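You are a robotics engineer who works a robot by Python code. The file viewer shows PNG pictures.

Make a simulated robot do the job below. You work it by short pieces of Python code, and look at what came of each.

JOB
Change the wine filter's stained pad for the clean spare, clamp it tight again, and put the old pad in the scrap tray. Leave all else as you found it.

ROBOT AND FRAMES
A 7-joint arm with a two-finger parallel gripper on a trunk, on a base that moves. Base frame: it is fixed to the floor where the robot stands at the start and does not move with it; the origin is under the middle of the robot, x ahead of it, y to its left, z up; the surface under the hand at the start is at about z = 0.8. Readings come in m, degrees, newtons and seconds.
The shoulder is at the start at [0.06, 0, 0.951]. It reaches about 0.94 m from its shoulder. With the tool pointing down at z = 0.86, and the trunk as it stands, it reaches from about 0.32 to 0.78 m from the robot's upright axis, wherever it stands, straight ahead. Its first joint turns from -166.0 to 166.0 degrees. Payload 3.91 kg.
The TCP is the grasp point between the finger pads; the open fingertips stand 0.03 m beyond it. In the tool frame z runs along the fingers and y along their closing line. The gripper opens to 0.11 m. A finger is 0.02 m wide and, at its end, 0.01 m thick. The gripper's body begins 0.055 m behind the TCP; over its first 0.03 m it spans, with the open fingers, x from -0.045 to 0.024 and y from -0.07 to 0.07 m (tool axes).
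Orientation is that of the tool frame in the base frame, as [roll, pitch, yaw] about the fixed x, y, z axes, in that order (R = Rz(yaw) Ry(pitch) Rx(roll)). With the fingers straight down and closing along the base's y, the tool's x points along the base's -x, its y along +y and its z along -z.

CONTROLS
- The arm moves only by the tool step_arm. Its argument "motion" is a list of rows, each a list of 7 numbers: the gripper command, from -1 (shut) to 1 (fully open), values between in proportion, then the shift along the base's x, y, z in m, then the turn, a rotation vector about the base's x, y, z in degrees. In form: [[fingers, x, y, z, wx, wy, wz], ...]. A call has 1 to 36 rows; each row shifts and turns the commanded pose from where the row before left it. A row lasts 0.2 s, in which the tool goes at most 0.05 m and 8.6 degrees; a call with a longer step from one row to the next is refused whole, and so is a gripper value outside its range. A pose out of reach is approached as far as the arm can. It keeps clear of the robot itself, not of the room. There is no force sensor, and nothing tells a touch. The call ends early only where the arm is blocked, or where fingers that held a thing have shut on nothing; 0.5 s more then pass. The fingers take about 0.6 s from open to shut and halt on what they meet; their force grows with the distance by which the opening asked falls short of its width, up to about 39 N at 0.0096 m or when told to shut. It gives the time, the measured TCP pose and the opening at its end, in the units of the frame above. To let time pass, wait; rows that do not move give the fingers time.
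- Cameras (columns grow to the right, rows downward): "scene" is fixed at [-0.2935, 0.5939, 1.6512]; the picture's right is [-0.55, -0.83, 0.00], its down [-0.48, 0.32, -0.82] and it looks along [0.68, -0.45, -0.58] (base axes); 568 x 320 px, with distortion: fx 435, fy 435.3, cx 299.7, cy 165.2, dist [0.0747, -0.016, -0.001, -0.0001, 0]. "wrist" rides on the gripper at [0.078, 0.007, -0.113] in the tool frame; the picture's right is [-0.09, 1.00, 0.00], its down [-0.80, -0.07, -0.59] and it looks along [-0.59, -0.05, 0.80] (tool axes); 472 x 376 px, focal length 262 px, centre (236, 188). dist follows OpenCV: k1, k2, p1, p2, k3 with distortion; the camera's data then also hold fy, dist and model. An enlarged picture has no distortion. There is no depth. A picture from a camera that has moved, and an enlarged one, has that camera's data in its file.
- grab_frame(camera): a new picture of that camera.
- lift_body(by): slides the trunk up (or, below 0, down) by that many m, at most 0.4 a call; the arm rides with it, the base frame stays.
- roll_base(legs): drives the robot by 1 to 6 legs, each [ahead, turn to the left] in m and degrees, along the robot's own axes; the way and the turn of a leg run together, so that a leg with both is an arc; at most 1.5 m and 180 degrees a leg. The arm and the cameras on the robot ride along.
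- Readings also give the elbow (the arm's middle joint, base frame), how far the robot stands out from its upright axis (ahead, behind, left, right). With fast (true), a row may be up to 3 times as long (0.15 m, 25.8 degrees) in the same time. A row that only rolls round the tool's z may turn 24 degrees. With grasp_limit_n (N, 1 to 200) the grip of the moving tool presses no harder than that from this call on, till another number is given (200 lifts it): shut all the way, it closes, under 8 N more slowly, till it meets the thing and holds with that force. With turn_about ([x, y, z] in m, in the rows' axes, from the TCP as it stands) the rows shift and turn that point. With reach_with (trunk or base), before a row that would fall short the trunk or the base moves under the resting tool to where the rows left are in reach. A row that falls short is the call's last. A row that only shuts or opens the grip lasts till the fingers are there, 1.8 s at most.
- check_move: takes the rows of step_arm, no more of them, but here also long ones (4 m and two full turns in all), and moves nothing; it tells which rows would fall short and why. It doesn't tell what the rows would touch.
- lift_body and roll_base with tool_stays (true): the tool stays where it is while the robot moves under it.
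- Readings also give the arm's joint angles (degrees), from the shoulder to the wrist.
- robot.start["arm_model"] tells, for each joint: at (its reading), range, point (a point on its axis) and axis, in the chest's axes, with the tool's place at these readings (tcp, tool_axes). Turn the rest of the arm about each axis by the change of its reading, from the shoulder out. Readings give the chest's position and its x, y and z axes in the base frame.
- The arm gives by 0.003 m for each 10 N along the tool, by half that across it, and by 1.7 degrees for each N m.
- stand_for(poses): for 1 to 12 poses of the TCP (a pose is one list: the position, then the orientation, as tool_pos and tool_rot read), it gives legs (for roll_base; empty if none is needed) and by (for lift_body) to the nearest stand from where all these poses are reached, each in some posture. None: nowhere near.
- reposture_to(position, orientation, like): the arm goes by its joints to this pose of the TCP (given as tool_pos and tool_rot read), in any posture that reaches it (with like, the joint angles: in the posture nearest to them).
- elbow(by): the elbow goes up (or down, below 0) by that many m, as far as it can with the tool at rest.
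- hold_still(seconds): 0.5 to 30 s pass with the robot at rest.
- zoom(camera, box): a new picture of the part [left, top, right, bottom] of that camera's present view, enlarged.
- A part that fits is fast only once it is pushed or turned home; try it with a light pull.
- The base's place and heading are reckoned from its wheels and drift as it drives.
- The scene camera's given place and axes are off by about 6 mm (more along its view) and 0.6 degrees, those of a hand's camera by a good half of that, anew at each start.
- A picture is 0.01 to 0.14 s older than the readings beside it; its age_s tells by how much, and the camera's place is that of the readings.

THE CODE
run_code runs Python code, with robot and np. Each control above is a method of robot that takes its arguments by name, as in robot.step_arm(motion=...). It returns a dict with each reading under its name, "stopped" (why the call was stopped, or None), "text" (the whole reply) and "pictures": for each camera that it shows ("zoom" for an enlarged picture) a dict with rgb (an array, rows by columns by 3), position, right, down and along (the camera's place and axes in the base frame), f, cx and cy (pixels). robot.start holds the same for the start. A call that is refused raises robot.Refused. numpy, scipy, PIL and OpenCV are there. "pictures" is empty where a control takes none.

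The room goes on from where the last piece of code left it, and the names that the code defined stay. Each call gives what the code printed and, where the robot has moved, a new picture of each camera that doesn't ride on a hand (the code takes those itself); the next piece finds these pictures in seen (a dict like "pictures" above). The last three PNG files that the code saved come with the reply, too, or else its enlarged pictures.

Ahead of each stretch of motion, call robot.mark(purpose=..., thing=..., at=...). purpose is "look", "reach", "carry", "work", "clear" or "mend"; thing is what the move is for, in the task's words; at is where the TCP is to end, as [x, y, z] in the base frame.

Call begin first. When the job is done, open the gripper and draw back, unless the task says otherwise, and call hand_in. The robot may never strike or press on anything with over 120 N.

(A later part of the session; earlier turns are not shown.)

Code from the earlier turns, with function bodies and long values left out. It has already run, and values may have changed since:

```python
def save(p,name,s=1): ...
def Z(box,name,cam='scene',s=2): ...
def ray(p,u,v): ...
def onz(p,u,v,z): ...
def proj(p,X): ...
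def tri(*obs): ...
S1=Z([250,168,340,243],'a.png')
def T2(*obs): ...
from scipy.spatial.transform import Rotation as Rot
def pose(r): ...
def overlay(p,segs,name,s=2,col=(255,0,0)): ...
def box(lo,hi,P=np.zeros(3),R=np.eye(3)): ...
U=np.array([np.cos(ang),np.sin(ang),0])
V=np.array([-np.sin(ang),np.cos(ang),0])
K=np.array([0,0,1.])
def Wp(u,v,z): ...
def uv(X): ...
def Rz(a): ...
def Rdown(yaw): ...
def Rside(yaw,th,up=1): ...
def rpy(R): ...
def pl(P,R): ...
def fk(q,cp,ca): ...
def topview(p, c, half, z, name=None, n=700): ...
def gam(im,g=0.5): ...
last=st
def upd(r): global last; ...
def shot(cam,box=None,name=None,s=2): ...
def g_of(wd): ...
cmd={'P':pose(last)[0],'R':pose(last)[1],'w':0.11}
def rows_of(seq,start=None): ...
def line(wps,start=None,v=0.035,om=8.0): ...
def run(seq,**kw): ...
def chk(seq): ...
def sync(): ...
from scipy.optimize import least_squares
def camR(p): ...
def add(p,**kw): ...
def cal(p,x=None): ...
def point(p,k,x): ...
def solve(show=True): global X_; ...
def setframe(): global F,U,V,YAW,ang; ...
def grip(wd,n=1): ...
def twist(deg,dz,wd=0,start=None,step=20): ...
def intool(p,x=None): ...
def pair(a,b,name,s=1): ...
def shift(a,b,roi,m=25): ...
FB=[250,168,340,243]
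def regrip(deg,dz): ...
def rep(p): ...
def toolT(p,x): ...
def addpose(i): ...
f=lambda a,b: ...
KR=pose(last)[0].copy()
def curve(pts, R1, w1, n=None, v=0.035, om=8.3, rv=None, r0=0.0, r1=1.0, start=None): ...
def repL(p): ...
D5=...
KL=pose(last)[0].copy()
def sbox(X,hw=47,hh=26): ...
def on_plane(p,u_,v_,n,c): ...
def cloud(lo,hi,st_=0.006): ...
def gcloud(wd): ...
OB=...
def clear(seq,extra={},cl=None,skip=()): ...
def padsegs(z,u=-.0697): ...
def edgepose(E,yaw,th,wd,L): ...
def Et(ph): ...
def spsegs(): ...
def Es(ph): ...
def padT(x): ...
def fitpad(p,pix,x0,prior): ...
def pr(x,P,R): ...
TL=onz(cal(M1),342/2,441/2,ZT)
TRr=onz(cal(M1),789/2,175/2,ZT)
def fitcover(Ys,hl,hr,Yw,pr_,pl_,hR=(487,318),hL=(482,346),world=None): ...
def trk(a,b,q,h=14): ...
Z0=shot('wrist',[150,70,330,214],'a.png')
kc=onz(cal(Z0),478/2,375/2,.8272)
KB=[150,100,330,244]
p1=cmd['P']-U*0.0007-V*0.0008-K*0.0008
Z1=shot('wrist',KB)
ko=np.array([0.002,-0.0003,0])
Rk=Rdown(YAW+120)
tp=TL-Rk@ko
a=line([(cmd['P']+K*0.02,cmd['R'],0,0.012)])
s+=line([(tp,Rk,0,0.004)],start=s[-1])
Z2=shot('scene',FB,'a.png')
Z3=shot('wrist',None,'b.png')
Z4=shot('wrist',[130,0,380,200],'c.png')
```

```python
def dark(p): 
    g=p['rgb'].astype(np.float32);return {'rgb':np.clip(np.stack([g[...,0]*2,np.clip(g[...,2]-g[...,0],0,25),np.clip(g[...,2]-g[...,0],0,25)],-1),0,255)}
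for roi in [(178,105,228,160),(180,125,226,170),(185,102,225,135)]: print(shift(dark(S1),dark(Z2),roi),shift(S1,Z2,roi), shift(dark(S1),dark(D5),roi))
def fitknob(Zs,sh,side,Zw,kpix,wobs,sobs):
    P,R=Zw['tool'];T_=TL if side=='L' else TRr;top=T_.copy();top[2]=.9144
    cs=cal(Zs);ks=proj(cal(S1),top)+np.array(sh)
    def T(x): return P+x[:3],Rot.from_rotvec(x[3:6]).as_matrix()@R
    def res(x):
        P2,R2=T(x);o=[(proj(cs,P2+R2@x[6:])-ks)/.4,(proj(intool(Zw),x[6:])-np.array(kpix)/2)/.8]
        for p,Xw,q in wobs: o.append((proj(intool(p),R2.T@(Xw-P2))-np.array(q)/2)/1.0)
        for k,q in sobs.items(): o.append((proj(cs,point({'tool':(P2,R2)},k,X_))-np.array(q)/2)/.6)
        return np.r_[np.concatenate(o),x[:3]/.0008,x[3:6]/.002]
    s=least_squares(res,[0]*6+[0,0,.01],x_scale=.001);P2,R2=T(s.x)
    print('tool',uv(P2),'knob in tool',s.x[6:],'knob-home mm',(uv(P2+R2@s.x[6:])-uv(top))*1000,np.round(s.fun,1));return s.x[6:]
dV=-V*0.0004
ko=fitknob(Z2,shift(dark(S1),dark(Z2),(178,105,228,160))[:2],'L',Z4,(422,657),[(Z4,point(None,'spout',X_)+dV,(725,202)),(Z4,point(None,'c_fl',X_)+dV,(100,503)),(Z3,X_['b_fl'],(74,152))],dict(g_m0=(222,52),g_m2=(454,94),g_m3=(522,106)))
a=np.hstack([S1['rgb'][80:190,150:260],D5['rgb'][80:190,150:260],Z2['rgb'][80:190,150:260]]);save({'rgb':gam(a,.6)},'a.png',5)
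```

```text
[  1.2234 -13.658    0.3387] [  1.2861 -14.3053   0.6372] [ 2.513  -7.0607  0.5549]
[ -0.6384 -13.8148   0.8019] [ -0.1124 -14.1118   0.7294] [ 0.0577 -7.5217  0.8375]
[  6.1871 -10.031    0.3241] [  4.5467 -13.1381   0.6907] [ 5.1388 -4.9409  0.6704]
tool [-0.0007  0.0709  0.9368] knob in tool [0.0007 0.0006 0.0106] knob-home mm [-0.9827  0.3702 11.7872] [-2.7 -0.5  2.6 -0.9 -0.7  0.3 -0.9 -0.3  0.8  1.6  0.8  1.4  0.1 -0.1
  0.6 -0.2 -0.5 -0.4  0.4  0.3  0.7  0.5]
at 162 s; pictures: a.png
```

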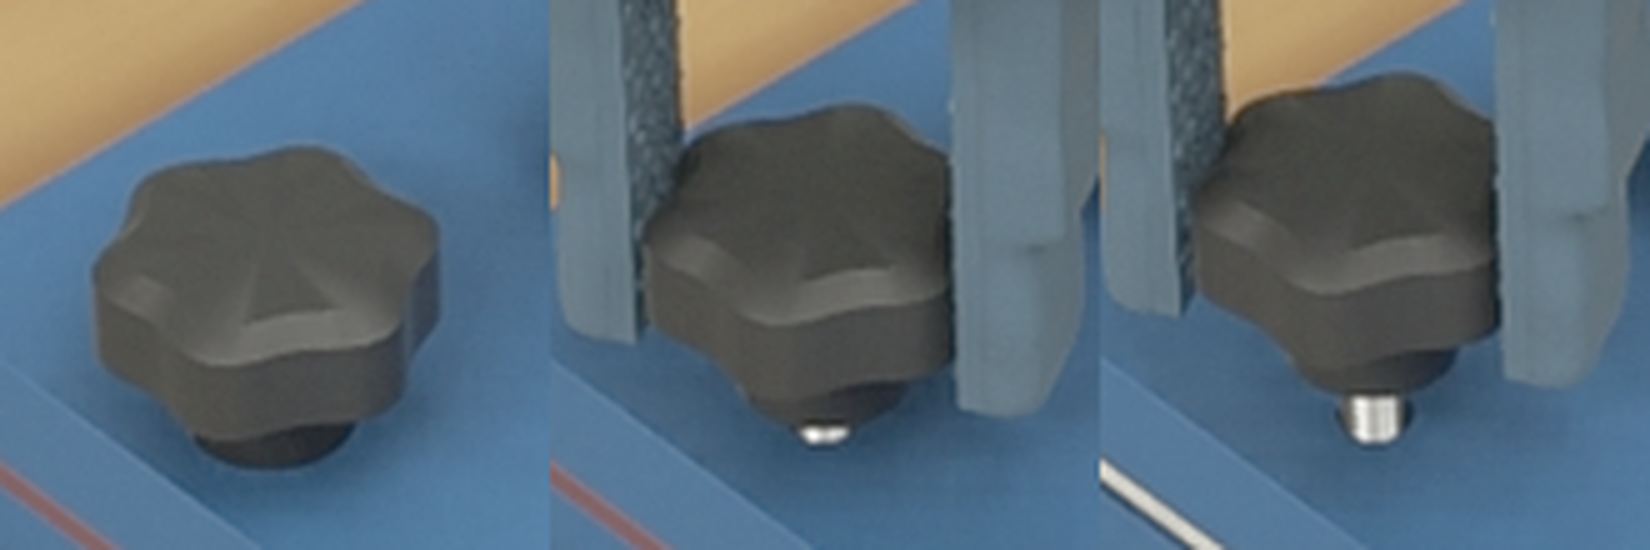

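```python
ko=fitknob(Z2,(-0.2,-14.3),'L',Z4,(422,657),[(Z4,point(None,'spout',X_)+dV,(725,202)),(Z4,point(None,'c_fl',X_)+dV,(100,503)),(Z3,X_['b_fl'],(74,152))],dict(g_m0=(222,52),g_m2=(454,94),g_m3=(522,106)))
r=run(line([(cmd['P']-K*0.0085+U*0.0003-V*0.0004,cmd['R'],0,0.0017)]))
Z5=shot('scene',FB,'a.png');Z6=shot('wrist',[130,0,380,200],'c.png')
print(shift(Z2,Z5,(175,95,228,155)),shift(S1,Z5,(180,125,226,170)),shift(Z4,Z6,(150,235,270,370)))
```

```text
tool [-0.0006  0.071   0.9368] knob in tool [0.0008 0.0002 0.0104] knob-home mm [-0.5409  0.5998 12.0768] [-1.1 -0.2  1.  -0.4 -0.2  0.1 -0.6 -0.5  1.   1.5  0.5  1.2 -0.2 -0.2
  0.4 -0.2 -0.4 -0.3  0.4  0.4  0.6  0.4]
t 163.5 stop None uvz [-0.0004  0.0711  0.9318] rot [179.9, 0.2, -49.9] w 0.0401 q [-11.6, 43.1, 3.6, 81.4, -2.8, 55.8, -114.1]
   err mm [0.5 0.4 3.8] deg [ 0.09  0.21 -0.27]
[-0.0258  8.4138  0.8195] [-0.257  -5.4163  0.7923] [ 0.0122 -0.0446  0.9766]
at 164 s; pictures: scene, a.png, c.png
```

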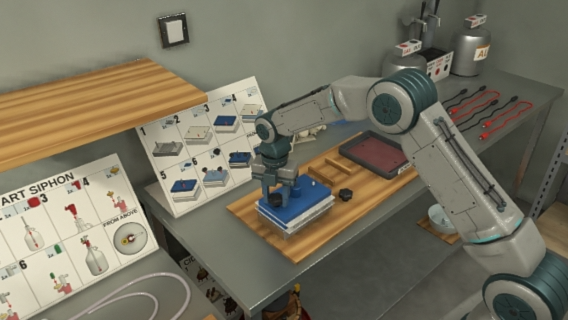

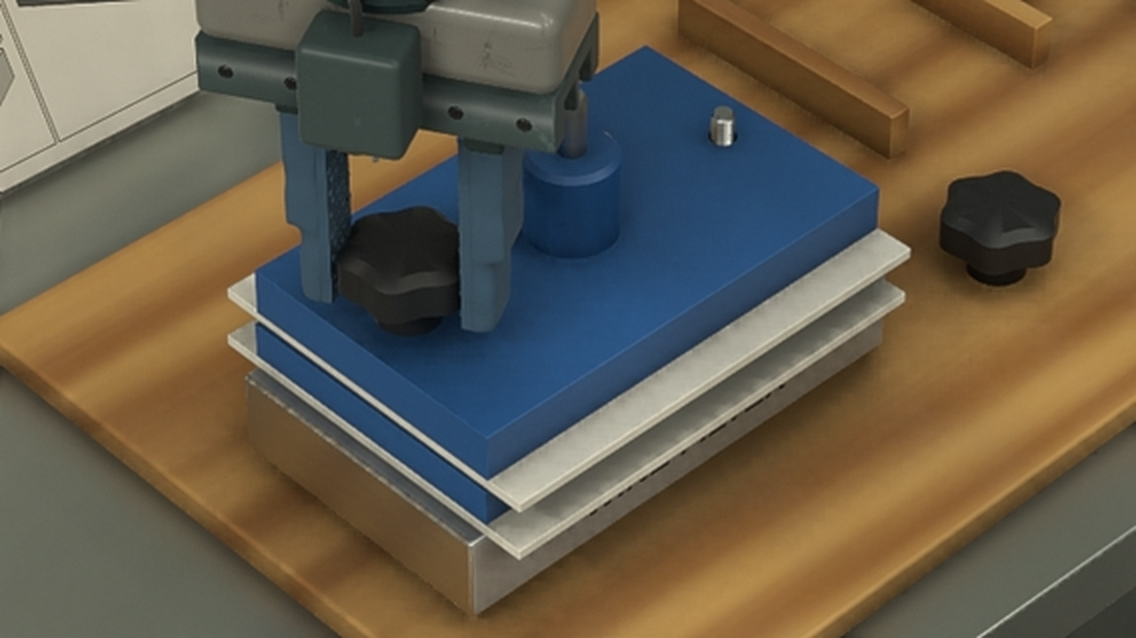

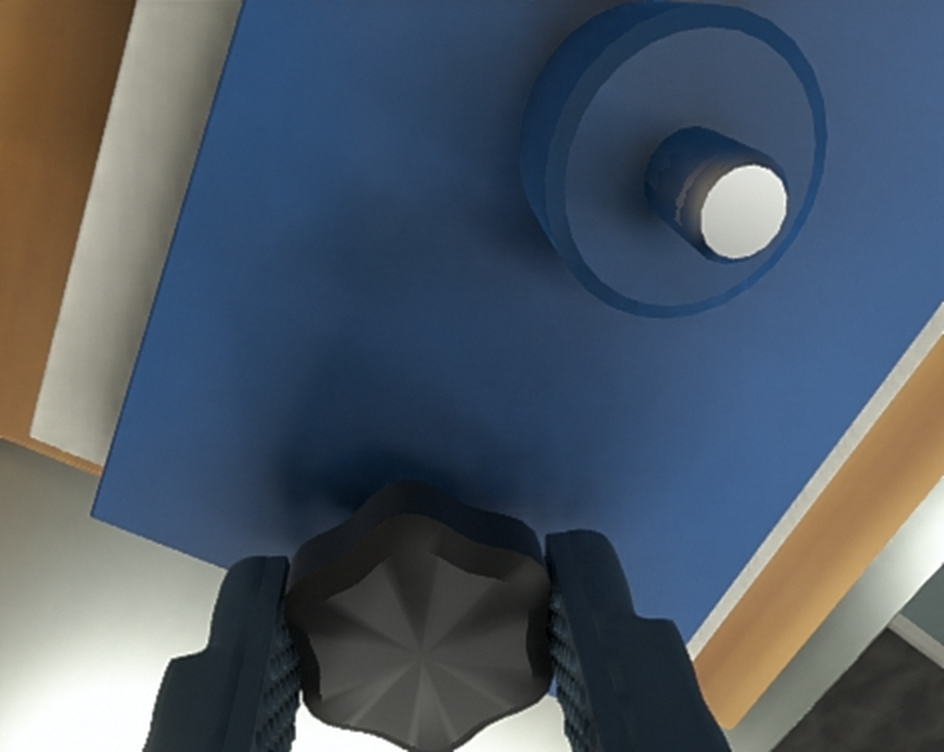

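```python
def twist_ecc(deg,dz,ko,step=20):
    k=np.r_[ko[:2],0];c=cmd['P']+cmd['R']@k
    return [(c+(p-cmd['P'])-R_@k,R_,w_) for p,R_,w_ in twist(deg,dz,step=step)]
robot.mark(purpose='work',thing='left clamp knob (screw on)',at=[float(x) for x in Wp(0,.07,.924)])
s=twist_ecc(-300,-0.00105,ko)
chk(s)
try: r=run(s)
except robot.Refused as e:
    print('refused',e); r=run(twist(-300,-0.00105))
Z7=shot('scene',FB,'a.png');Z8=shot('wrist',[130,0,380,200],'c.png')
print(shift(Z5,Z7,(205,100,235,160)),shift(S1,Z7,(205,105,238,170)),shift(Z4,Z8,(150,235,270,370)),shift(Z5,Z7,(225,230,275,305)))
```

```text
every row is in reach
t 167.0 stop None uvz [-0.0018  0.0704  0.9294] rot [179.9, 0.3, 10.1] w 0.0401 q [-47.3, 58.8, -60.6, 81.5, 52.1, 70.5, 151.4]
   err mm [-0.3  0.2  2.4] deg [-0.15  0.28 -0.27]
[10.9756  0.2096  0.7694] [ 1.0202 -4.9218  0.864 ] [5.9922 2.0216 0.7437] [-0.0698 -0.0424  0.9962]
at 167 s; pictures: scene, a.png, c.png
```

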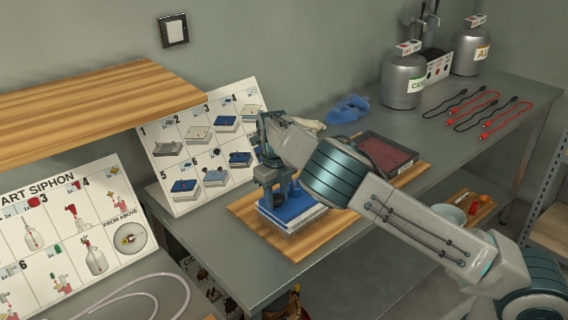

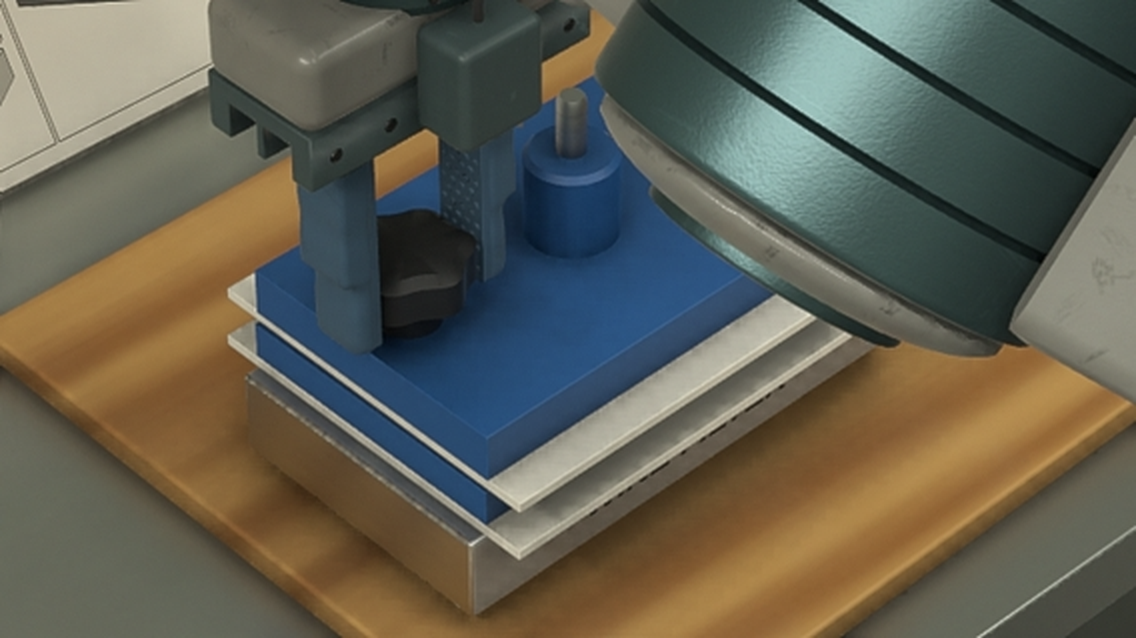

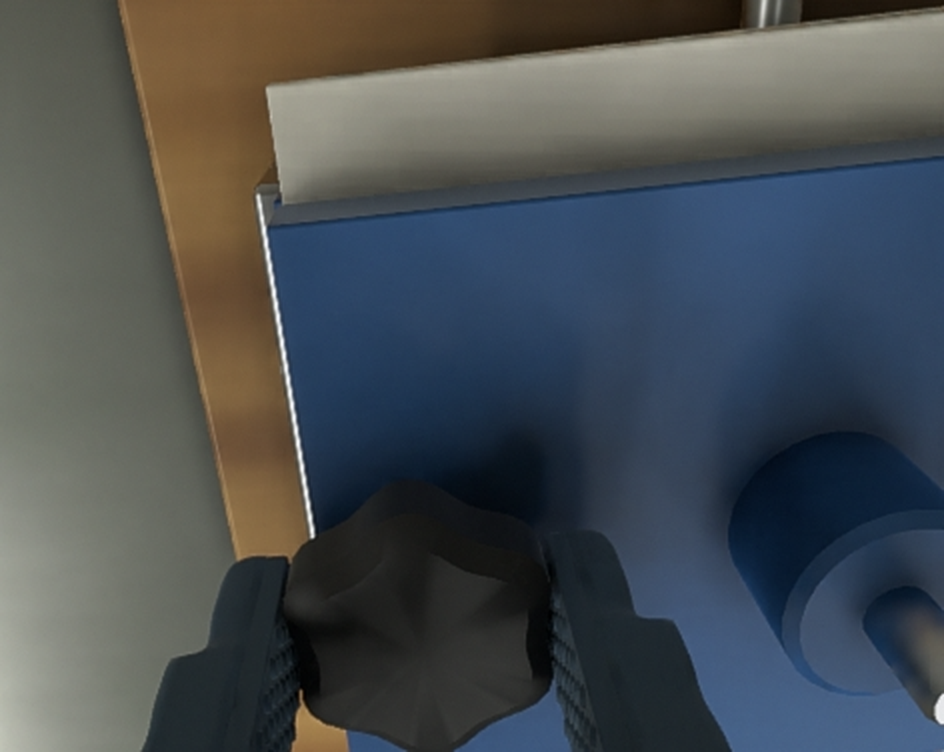

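```python
def hL(p): 
    a=shift(S1,p,(196,104,222,122),12);b=shift(S1,p,(192,140,222,172),12);return np.round(-a[1]/1.2526,2),np.round(a[[0,2]],2),np.round(-b[1]/1.2526,2),np.round(b[[0,2]],2)
def regrip2(deg,tp):
    s=grip(0.056);t=twist(deg,0,0.056,start=s[-1],step=23.5);n=len(t)
    s+=[(p+(tp-cmd['P'])*(i+1)/n,R_,w_) for i,(p,R_,w_) in enumerate(t)];return s
tot=300
for k in range(3):
    r=run(regrip2(360 if k==0 else 300,Wp(-.0003,.0697,.9255-k*.00105)))
    p=shot('scene',FB);print('open',tot,hL(p))
    r=run(grip(0)+twist(-300,-0.00105,step=23));tot+=300
    Z7=shot('scene',FB,'a.png');print(tot,hL(Z7),'filter',shift(Z5,Z7,(225,230,275,305)))
    if r['stopped'] or r['gripper_width']>0.0412 or np.abs(shift(Z5,Z7,(225,230,275,305))[:2]).max()>1: break
Z8=shot('wrist',[130,0,380,200],'c.png')
```

```text
t 171.2 stop None uvz [0.0007 0.069  0.9271] rot [179.8, 0.1, 10.5] w 0.0563 q [-3.0, 44.6, 17.4, 81.5, -15.0, 56.3, -166.2]
   err mm [ 1.  -0.7  1.6] deg [-0.21  0.06  0.13]
open 300 (np.float64(3.83), array([-0.4 ,  0.99]), np.float64(3.78), array([2.1 , 0.94]))
t 174.9 stop None uvz [-0.0004  0.0698  0.9265] rot [179.8, 0.2, 69.8] w 0.0407 q [-42.3, 53.1, -48.5, 81.7, 41.7, 63.9, 97.2]
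   err mm [-0.1  0.1  2. ] deg [-0.26 -0.12 -0.57]
600 (np.float64(-7.37), array([0.64, 0.11]), np.float64(9.58), array([5.36, 0.56])) filter [-0.0774 -0.0685  0.9961]
t 178.4 stop None uvz [-0.0003  0.0694  0.9242] rot [180.0, -0.2, 10.7] w 0.0562 q [-1.5, 45.0, 19.5, 81.9, -16.7, 55.9, -165.3]
   err mm [-0.  -0.3 -0.2] deg [ 0.04 -0.2   0.33]
open 600 (np.float64(2.79), array([-0.26,  0.99]), np.float64(2.59), array([1.  , 0.94]))
t 182.1 stop None uvz [0.0001 0.0695 0.9249] rot [-179.9, -0.2, 70.2] w 0.0406 q [-41.9, 53.1, -48.1, 81.7, 41.8, 63.8, 96.8]
   err mm [ 0.4 -0.2  1.5] deg [ 0.22  0.03 -0.17]
900 (np.float64(-8.51), array([0.52, 0.08]), np.float64(9.58), array([6.  , 0.61])) filter [-0.1034 -0.0995  0.9954]
t 185.6 stop None uvz [-0.0003  0.0708  0.9231] rot [179.7, 0.0, 10.7] w 0.0564 q [-1.9, 44.9, 19.1, 81.8, -16.7, 56.0, -165.3]
   err mm [ 0.   1.1 -0.3] deg [-0.29 -0.05  0.33]
open 900 (np.float64(1.8), array([-0.14,  0.99]), np.float64(1.6), array([1.16, 0.94]))
t 189.3 stop None uvz [-0.0006  0.0696  0.9225] rot [179.7, -0.1, 70.4] w 0.0408 q [-42.2, 53.1, -48.3, 82.1, 41.9, 63.3, 96.4]
   err mm [-0.3 -0.1  0.1] deg [-0.01 -0.32  0.03]
1200 (np.float64(-9.58), array([-1.69,  0.08]), np.float64(7.92), array([6.82, 0.61])) filter [-0.1071 -0.1037  0.9952]
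at 189 s; pictures: scene, a.png, c.png
```

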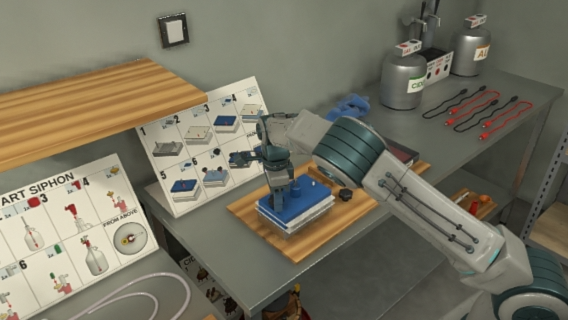

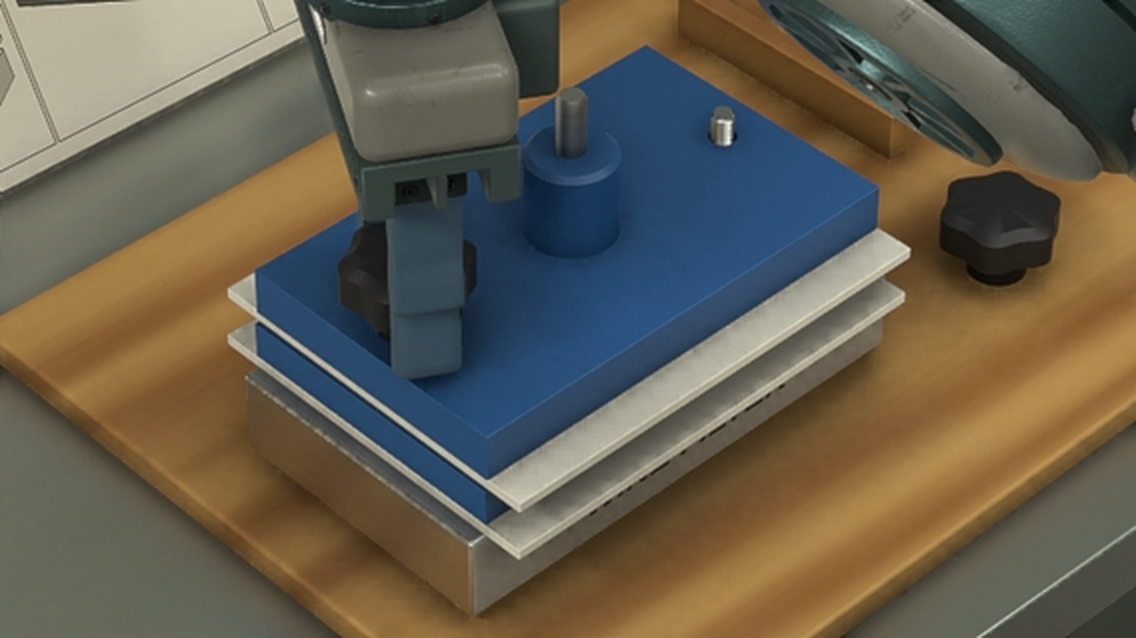

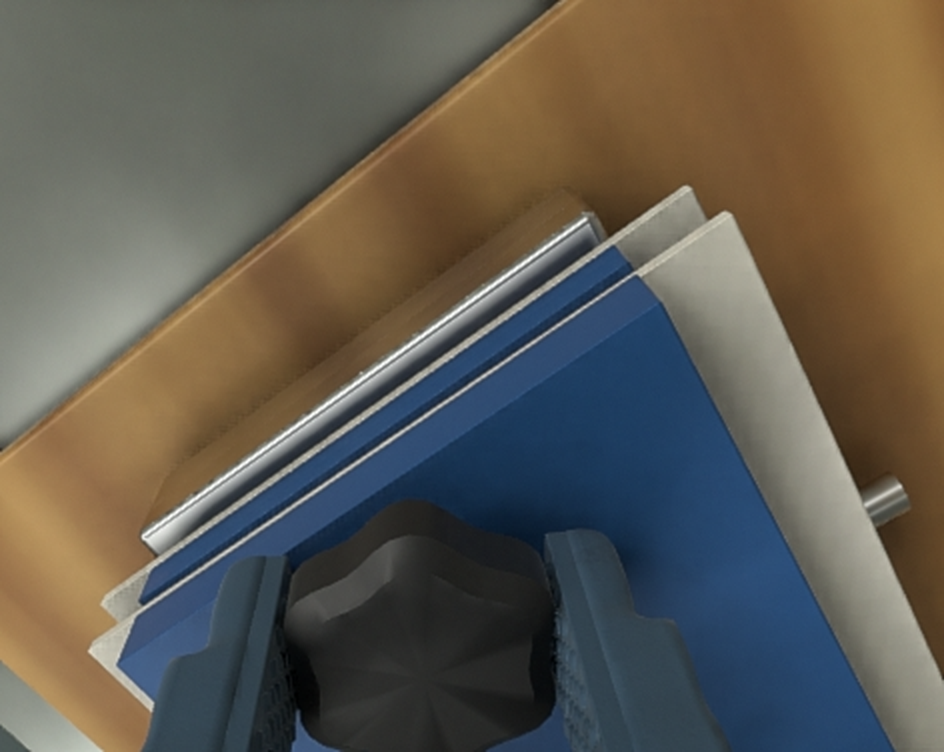

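```python
r=run(regrip2(300,Wp(-.0003,.0697,.9225)))
p=shot('scene',FB);print('open',tot,hL(p))
r=run(grip(0)+twist(-200,-0.0007,step=20));tot+=200
def state():
    p=shot('scene',FB);P,R=pose(last);lag=Rot.from_matrix(R@cmd['R'].T).as_rotvec(degrees=True)[2]
    f1=shift(Z5,p,(225,265,275,312))[:2];f2=shift(Z5,p,(425,140,462,180))[:2]
    print('>>',tot,'lag',round(lag,2),'w',last['gripper_width'],'filter',f1,f2);return lag,last['gripper_width'],max(np.abs(f1).max(),np.abs(f2).max()),p
state();KW0=shot('wrist',KB)
for k in range(8):
    r=run(twist(-7,0));tot+=7
    lag,wd,fm,p=state()
    if r['stopped'] or lag>1.0 or wd>0.0413 or fm>0.8: break
save(p,'a.png',2);KW1=shot('wrist',KB);pair({'rgb':gam(KW0['rgb'],.6)},{'rgb':gam(KW1['rgb'],.6)},'b.png',1.8)
```

```text
t 193.0 stop None uvz [0.001  0.0683 0.922 ] rot [180.0, -0.2, 10.4] w 0.0562 q [-1.9, 45.1, 18.9, 81.6, -16.2, 55.7, -165.4]
   err mm [ 1.3 -1.4 -0.5] deg [ 0.04 -0.2   0.03]
open 1200 (np.float64(0.8), array([-0.03,  0.99]), np.float64(0.64), array([1.3 , 0.95]))
t 195.9 stop None uvz [-0.001   0.0701  0.9206] rot [179.9, 0.0, 170.4] w 0.0408 q [-30.2, 46.4, -26.4, 81.9, 22.6, 57.0, 8.5]
   err mm [-0.7  0.4 -1.2] deg [ 0.1  -0.02  0.03]
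>> 1400 lag 0.03 w 0.0408 filter [-0.1186 -0.1365] [-0.0752  0.0351]
t 196.4 stop None uvz [-0.001   0.0702  0.9206] rot [180.0, 0.0, 163.2] w 0.0408 q [-31.1, 46.7, -27.8, 81.9, 23.8, 57.3, 14.8]
   err mm [-0.7  0.5 -1.2] deg [ 0.   -0.   -0.17]
>> 1407 lag -0.17 w 0.0408 filter [-0.1323 -0.1455] [-0.0793  0.0376]
t 196.9 stop None uvz [-0.0009  0.0704  0.9205] rot [-179.9, -0.1, 156.4] w 0.0408 q [-32.9, 47.6, -30.8, 81.8, 26.5, 58.0, 20.0]
   err mm [-0.6  0.7 -1.3] deg [-0.05  0.13  0.03]
>> 1414 lag 0.03 w 0.0408 filter [-0.1706 -0.1573] [-0.0999  0.0264]
t 197.4 stop None uvz [-0.0007  0.0704  0.9205] rot [-180.0, -0.1, 149.3] w 0.0408 q [-33.7, 47.9, -32.3, 81.9, 27.8, 58.3, 26.3]
   err mm [-0.4  0.7 -1.3] deg [ 0.05  0.09 -0.07]
>> 1421 lag -0.07 w 0.0408 filter [-0.2061 -0.1708] [-0.0986  0.0295]
t 198.1 stop None uvz [-0.0006  0.0705  0.9205] rot [179.9, -0.2, 142.2] w 0.0408 q [-34.4, 48.3, -33.6, 81.8, 29.0, 58.7, 32.6]
   err mm [-0.3  0.8 -1.3] deg [ 0.2   0.1  -0.17]
>> 1428 lag -0.17 w 0.0408 filter [-0.2561 -0.1868] [-0.1038  0.0235]
t 198.7 stop None uvz [-0.0006  0.0705  0.9205] rot [-180.0, -0.1, 135.3] w 0.0408 q [-35.2, 48.7, -34.9, 81.8, 30.2, 59.1, 38.6]
   err mm [-0.3  0.8 -1.3] deg [ 0.07  0.07 -0.07]
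>> 1435 lag -0.07 w 0.0408 filter [-0.2645 -0.1985] [-0.1141  0.019 ]
t 199.2 stop None uvz [-0.0001  0.0707  0.9201] rot [179.9, -0.1, 128.3] w 0.0408 q [-35.9, 49.1, -36.3, 81.8, 31.4, 59.5, 44.9]
   err mm [ 0.2  1.  -1.7] deg [ 0.14 -0.02 -0.07]
>> 1442 lag -0.07 w 0.0408 filter [-0.304  -0.2161] [-0.1106  0.0143]
t 199.8 stop None uvz [0.     0.0708 0.92  ] rot [180.0, -0.1, 121.8] w 0.0408 q [-36.6, 49.5, -37.5, 81.8, 32.5, 59.8, 50.9]
   err mm [ 0.3  1.1 -1.8] deg [0.09 0.05 0.43]
>> 1449 lag 0.43 w 0.0408 filter [-0.3381 -0.227 ] [-0.1301  0.0094]
t 200.3 stop None uvz [0.0003 0.0709 0.92  ] rot [179.9, -0.1, 115.0] w 0.0408 q [-37.2, 49.9, -38.8, 81.7, 33.7, 60.3, 56.9]
   err mm [ 0.6  1.2 -1.8] deg [ 0.13 -0.05  0.63]
>> 1456 lag 0.63 w 0.0408 filter [-0.3727 -0.2489] [-0.1368  0.    ]
at 200 s; pictures: scene, a.png, b.png
```

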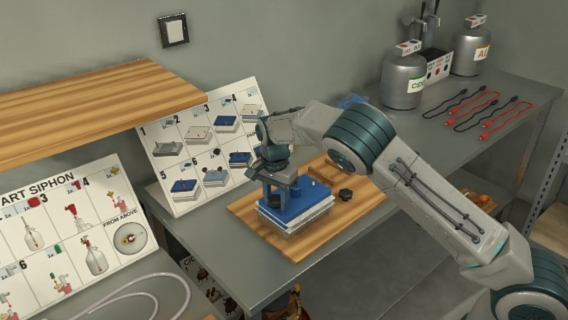

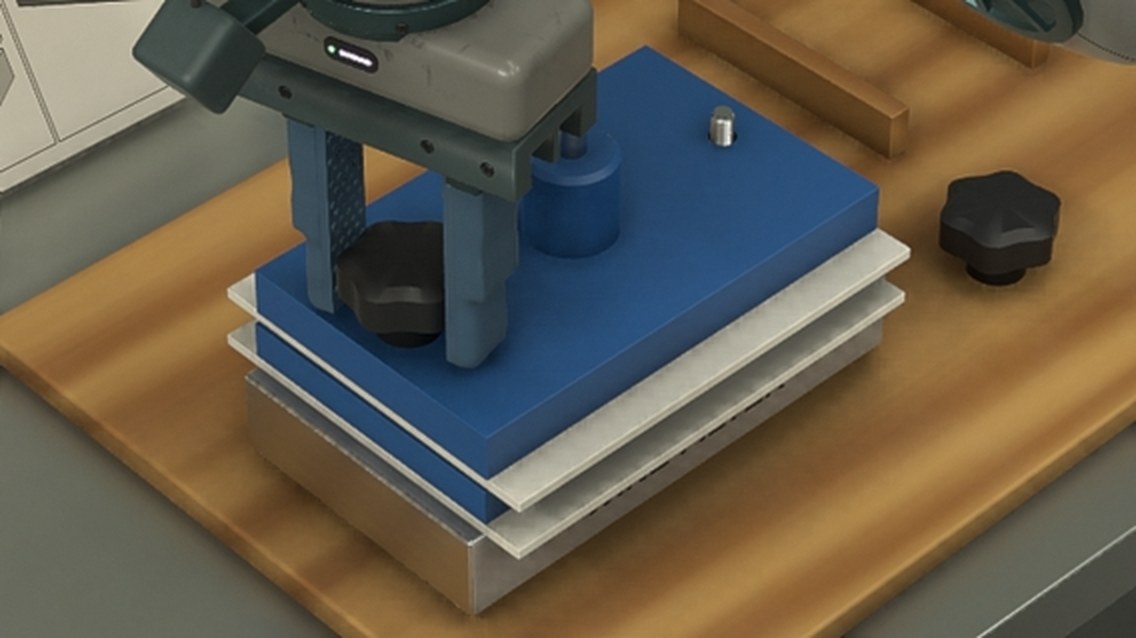

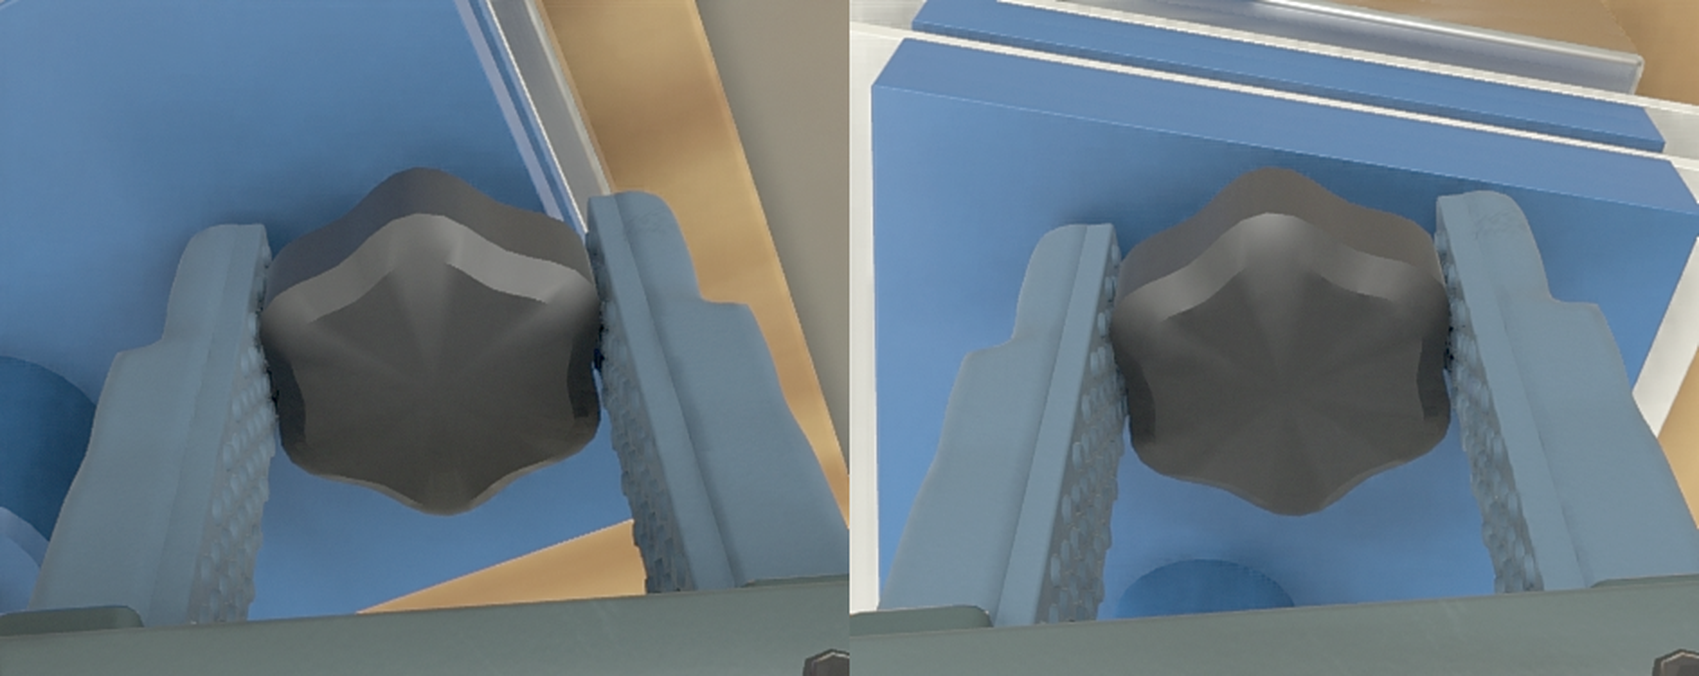

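```python
for k in range(8):
    r=run(twist(-7,0));tot+=7
    lag,wd,fm,p=state()
    if r['stopped'] or lag>1.4 or wd>0.0413 or fm>1.0: break
save(p,'a.png',2);KW1=shot('wrist',KB);pair({'rgb':gam(KW0['rgb'],.6)},{'rgb':gam(KW1['rgb'],.6)},'b.png',1.8)
```

```text
t 200.9 stop None uvz [0.0004 0.0709 0.92  ] rot [180.0, -0.2, 108.1] w 0.0408 q [-37.9, 50.4, -40.1, 81.7, 34.8, 60.7, 63.2]
   err mm [ 0.7  1.2 -1.8] deg [0.19 0.06 0.73]
>> 1463 lag 0.73 w 0.0408 filter [-0.4003 -0.2678] [-0.1272  0.0086]
t 201.4 stop None uvz [-0.0009  0.0705  0.9212] rot [179.9, -0.2, 101.5] w 0.0408 q [-38.6, 50.8, -41.3, 81.8, 35.9, 61.0, 69.0]
   err mm [-0.6  0.8 -0.6] deg [ 0.22 -0.06  1.13]
>> 1470 lag 1.13 w 0.0408 filter [-0.4308 -0.2885] [-0.1525 -0.0131]
t 202.0 stop None uvz [-0.0009  0.0703  0.9213] rot [179.9, 0.0, 94.6] w 0.0408 q [-39.3, 51.2, -42.6, 81.7, 37.0, 61.4, 75.3]
   err mm [-0.6  0.6 -0.5] deg [ 0.01 -0.1   1.23]
>> 1477 lag 1.23 w 0.0408 filter [-0.4454 -0.2974] [-0.1481 -0.0055]
t 202.6 stop None uvz [0.0014 0.0683 0.9206] rot [180.0, -0.1, 87.8] w 0.0406 q [-40.4, 52.3, -45.1, 81.7, 39.3, 62.4, 80.5]
   err mm [ 1.7 -1.4 -1.2] deg [ 0.1  -0.01  1.43]
>> 1484 lag 1.43 w 0.0406 filter [-0.4977 -0.3037] [-0.1539 -0.0083]
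at 203 s; pictures: scene, a.png, b.png
```

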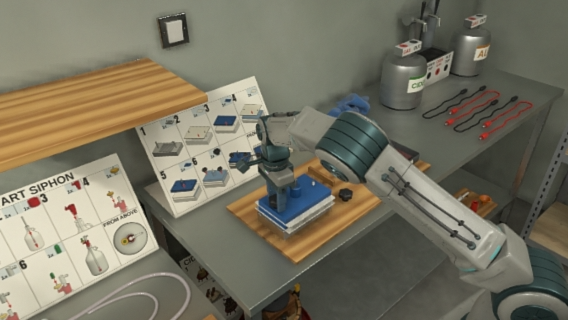

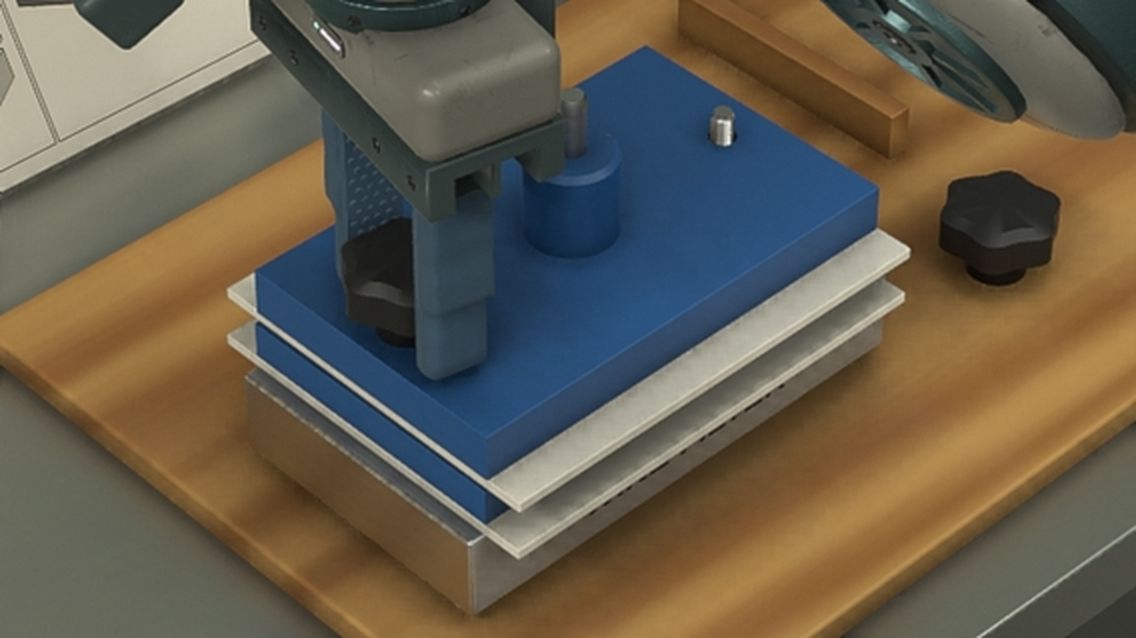

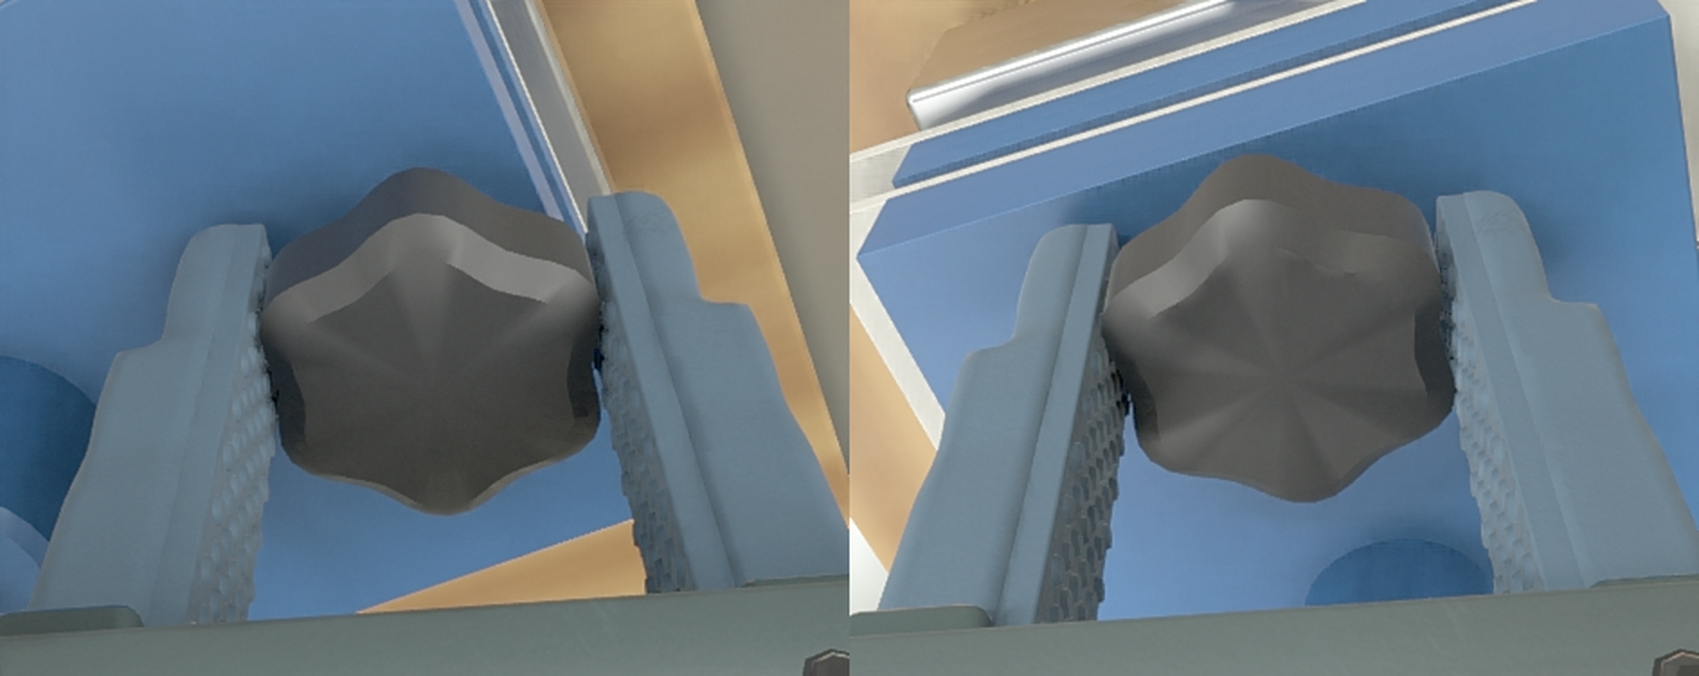

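```python
robot.mark(purpose='clear',thing='left clamp knob',at=[float(x) for x in Wp(0,.07,.96)])
r=run(grip(0.056))
robot.mark(purpose='reach',thing='right clamp knob',at=[float(x) for x in KR])
OB['kL']=([-.022,.048,.887],[.022,.092,.915])
s=curve([Wp(0,.07,.96),Wp(-.045,.02,.985),Wp(-.052,-.125,.95),KR+K*0.04],Rdown(YAW-0.2),0.056,r0=0.1)
clear(s);chk(s);r=run(s)
Z0=shot('wrist',[150,70,330,214],'a.png');Z9=shot('scene',FB,'b.png')
print(shift(S1,Z9,(186,164,224,180),10))
a=np.hstack([S1['rgb'][95:190,150:260],Z9['rgb'][95:190,150:260]]);save({'rgb':gam(a,.6)},'c.png',6)
```

```text
t 203.1 stop None uvz [0.0009 0.0686 0.9207] rot [180.0, 0.0, 86.4] w 0.0567 q [-40.5, 52.4, -45.4, 81.6, 39.5, 62.6, 81.9]
   err mm [ 1.2 -1.1 -1.1] deg [-0.   -0.    0.03]
{'filter': 21.5, 'lowpad': 33.0, 'studL': 25.5, 'studR': 36.4, 'kL': 2.7, 'kR': 19.5, 'pad': 26.4, 'cov': 18.7, 'bos': 29.4, 'spout': 12.1}
every row is in reach
t 206.4 stop None uvz [-0.0481 -0.1581  0.8878] rot [-179.9, 0.0, -169.6] w 0.0567 q [-5.5, 46.1, -21.8, 87.2, 20.1, 50.6, -33.2]
   err mm [ 1.6  0.5 -0.9] deg [-0.1  -0.02  0.23]
[0.4305 0.0201 0.9579]
at 206 s; pictures: scene, a.png, b.png, c.png
```

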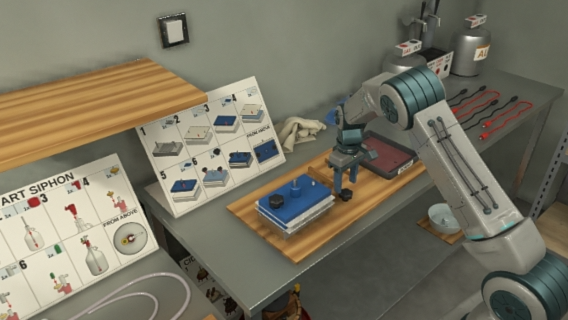

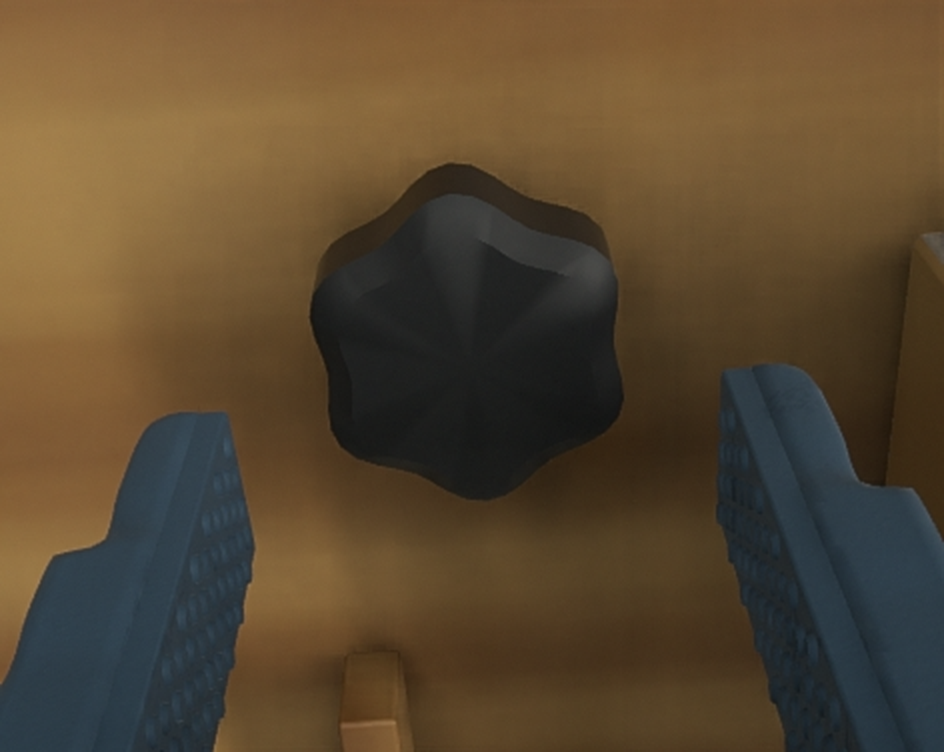

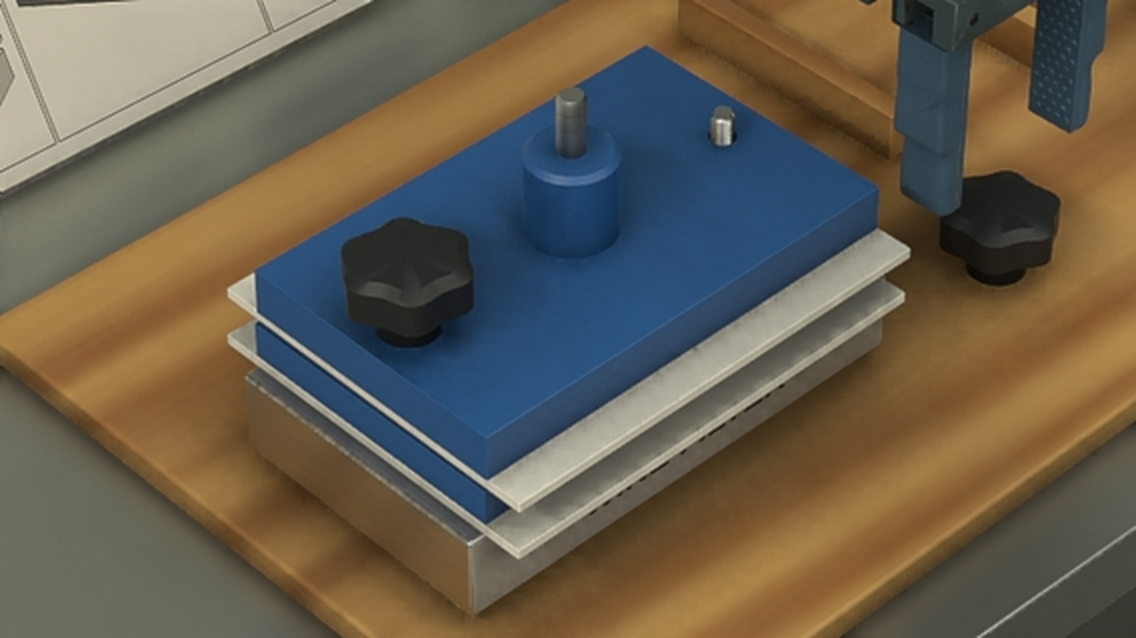

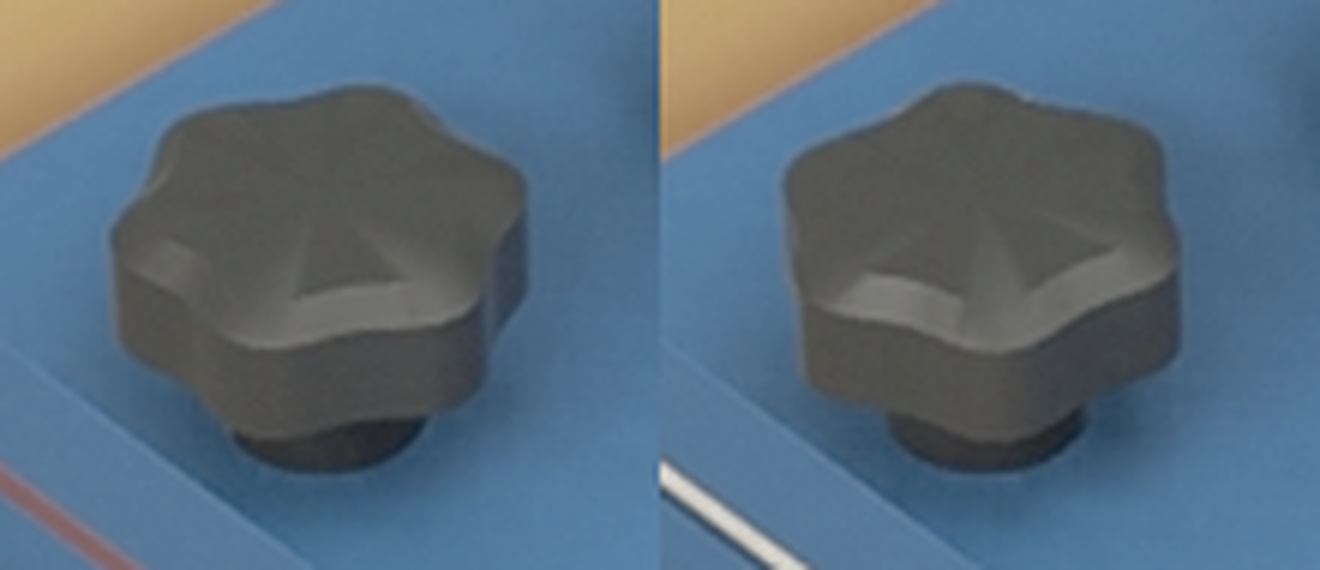

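```python
kc=onz(cal(Z0),470/2,360/2,.8395);print(uv(kc),uv(KR))
tp=(kc+KR)/2-U*0.0012;tp[2]=0.8478
r=run(line([(tp+K*0.006,cmd['R'],0.05,0.018),(tp,cmd['R'],0.047,0.003)]))
e=pose(last)[0]-(kc+KR)/2;e[2]=0;print(e)
if np.linalg.norm(e)>0.0015: r=run([(cmd['P']-0.5*e,cmd['R'],0.044),(cmd['P']-0.5*e,cmd['R'],0)])
else: r=run(grip(0))
Z1=shot('wrist',KB);save({'rgb':gam(Z1['rgb'],.6)},'a.png',2)
```

```text
[-0.053  -0.1586  0.8395] [-0.0497 -0.1586  0.8487]
t 207.7 stop None uvz [-0.0527 -0.1582  0.8475] rot [-179.9, -0.1, -169.7] w 0.0465 q [-5.2, 49.7, -21.5, 88.4, 22.6, 46.3, -35.2]
   err mm [-0.1  0.3 -0.3] deg [-0.12  0.08  0.13]
[-0.0014  0.0001  0.    ]
t 208.6 stop None uvz [-0.0531 -0.1598  0.8477] rot [179.9, -0.1, -169.7] w 0.0406 q [-4.9, 49.6, -21.4, 88.6, 22.7, 46.2, -35.5]
   err mm [-0.6 -1.2 -0.1] deg [0.08 0.12 0.13]
at 209 s; pictures: scene, a.png
```

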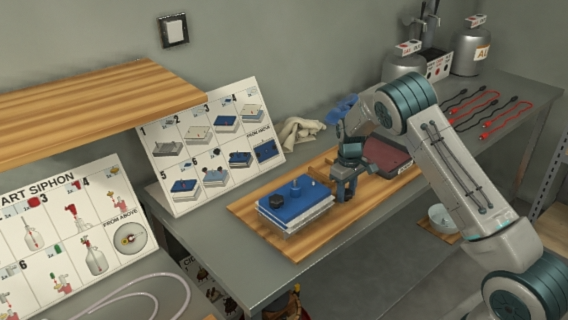

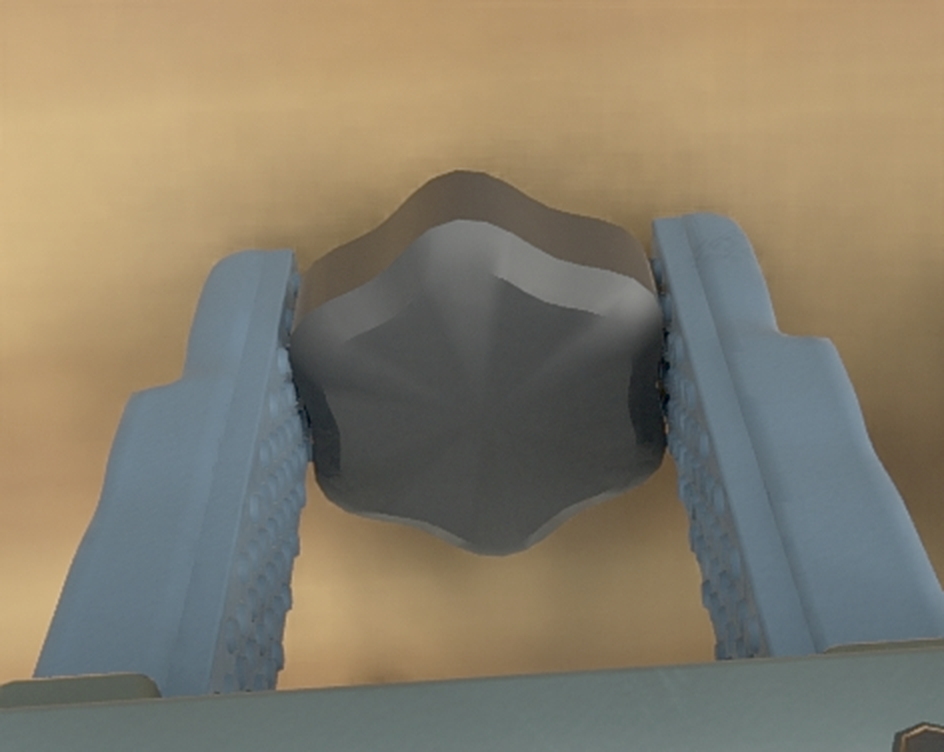

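```python
ko=np.array([-0.0010,0.0002,0])
Rk=Rdown(YAW+120);tp=TRr-Rk@ko;tp[2]=0.936
robot.mark(purpose='carry',thing='right clamp knob',at=[float(x) for x in tp-K*0.008])
a=line([(cmd['P']+K*0.02,cmd['R'],0,0.012)])
s=a+curve([Wp(-.051,-.156,.92),Wp(-.028,-.115,.952),tp+K*0.012],Rk,0,start=a[-1],r0=0.05)
s+=line([(tp,Rk,0,0.004)],start=s[-1])
clear(s,skip=('kR',));r=run(s)
Z2=shot('scene',FB,'a.png');Z4=shot('wrist',[130,20,350,200],'c.png');Z3=shot('scene',[270,150,350,215],'b.png')
```

```text
{'table': 27.8, 'board': 15.8, 'studR': 8.0, 'pad': 37.0, 'cov': 19.0}
t 213.2 stop None uvz [ 0.0016 -0.0735  0.9366] rot [180.0, -0.1, -49.6] w 0.0406 q [3.2, 44.0, 5.6, 78.8, -4.7, 57.3, -126.7]
   err mm [ 1.1 -2.3  0.6] deg [-0.08 -0.06  0.03]
at 213 s; pictures: scene, a.png, c.png, b.png
```

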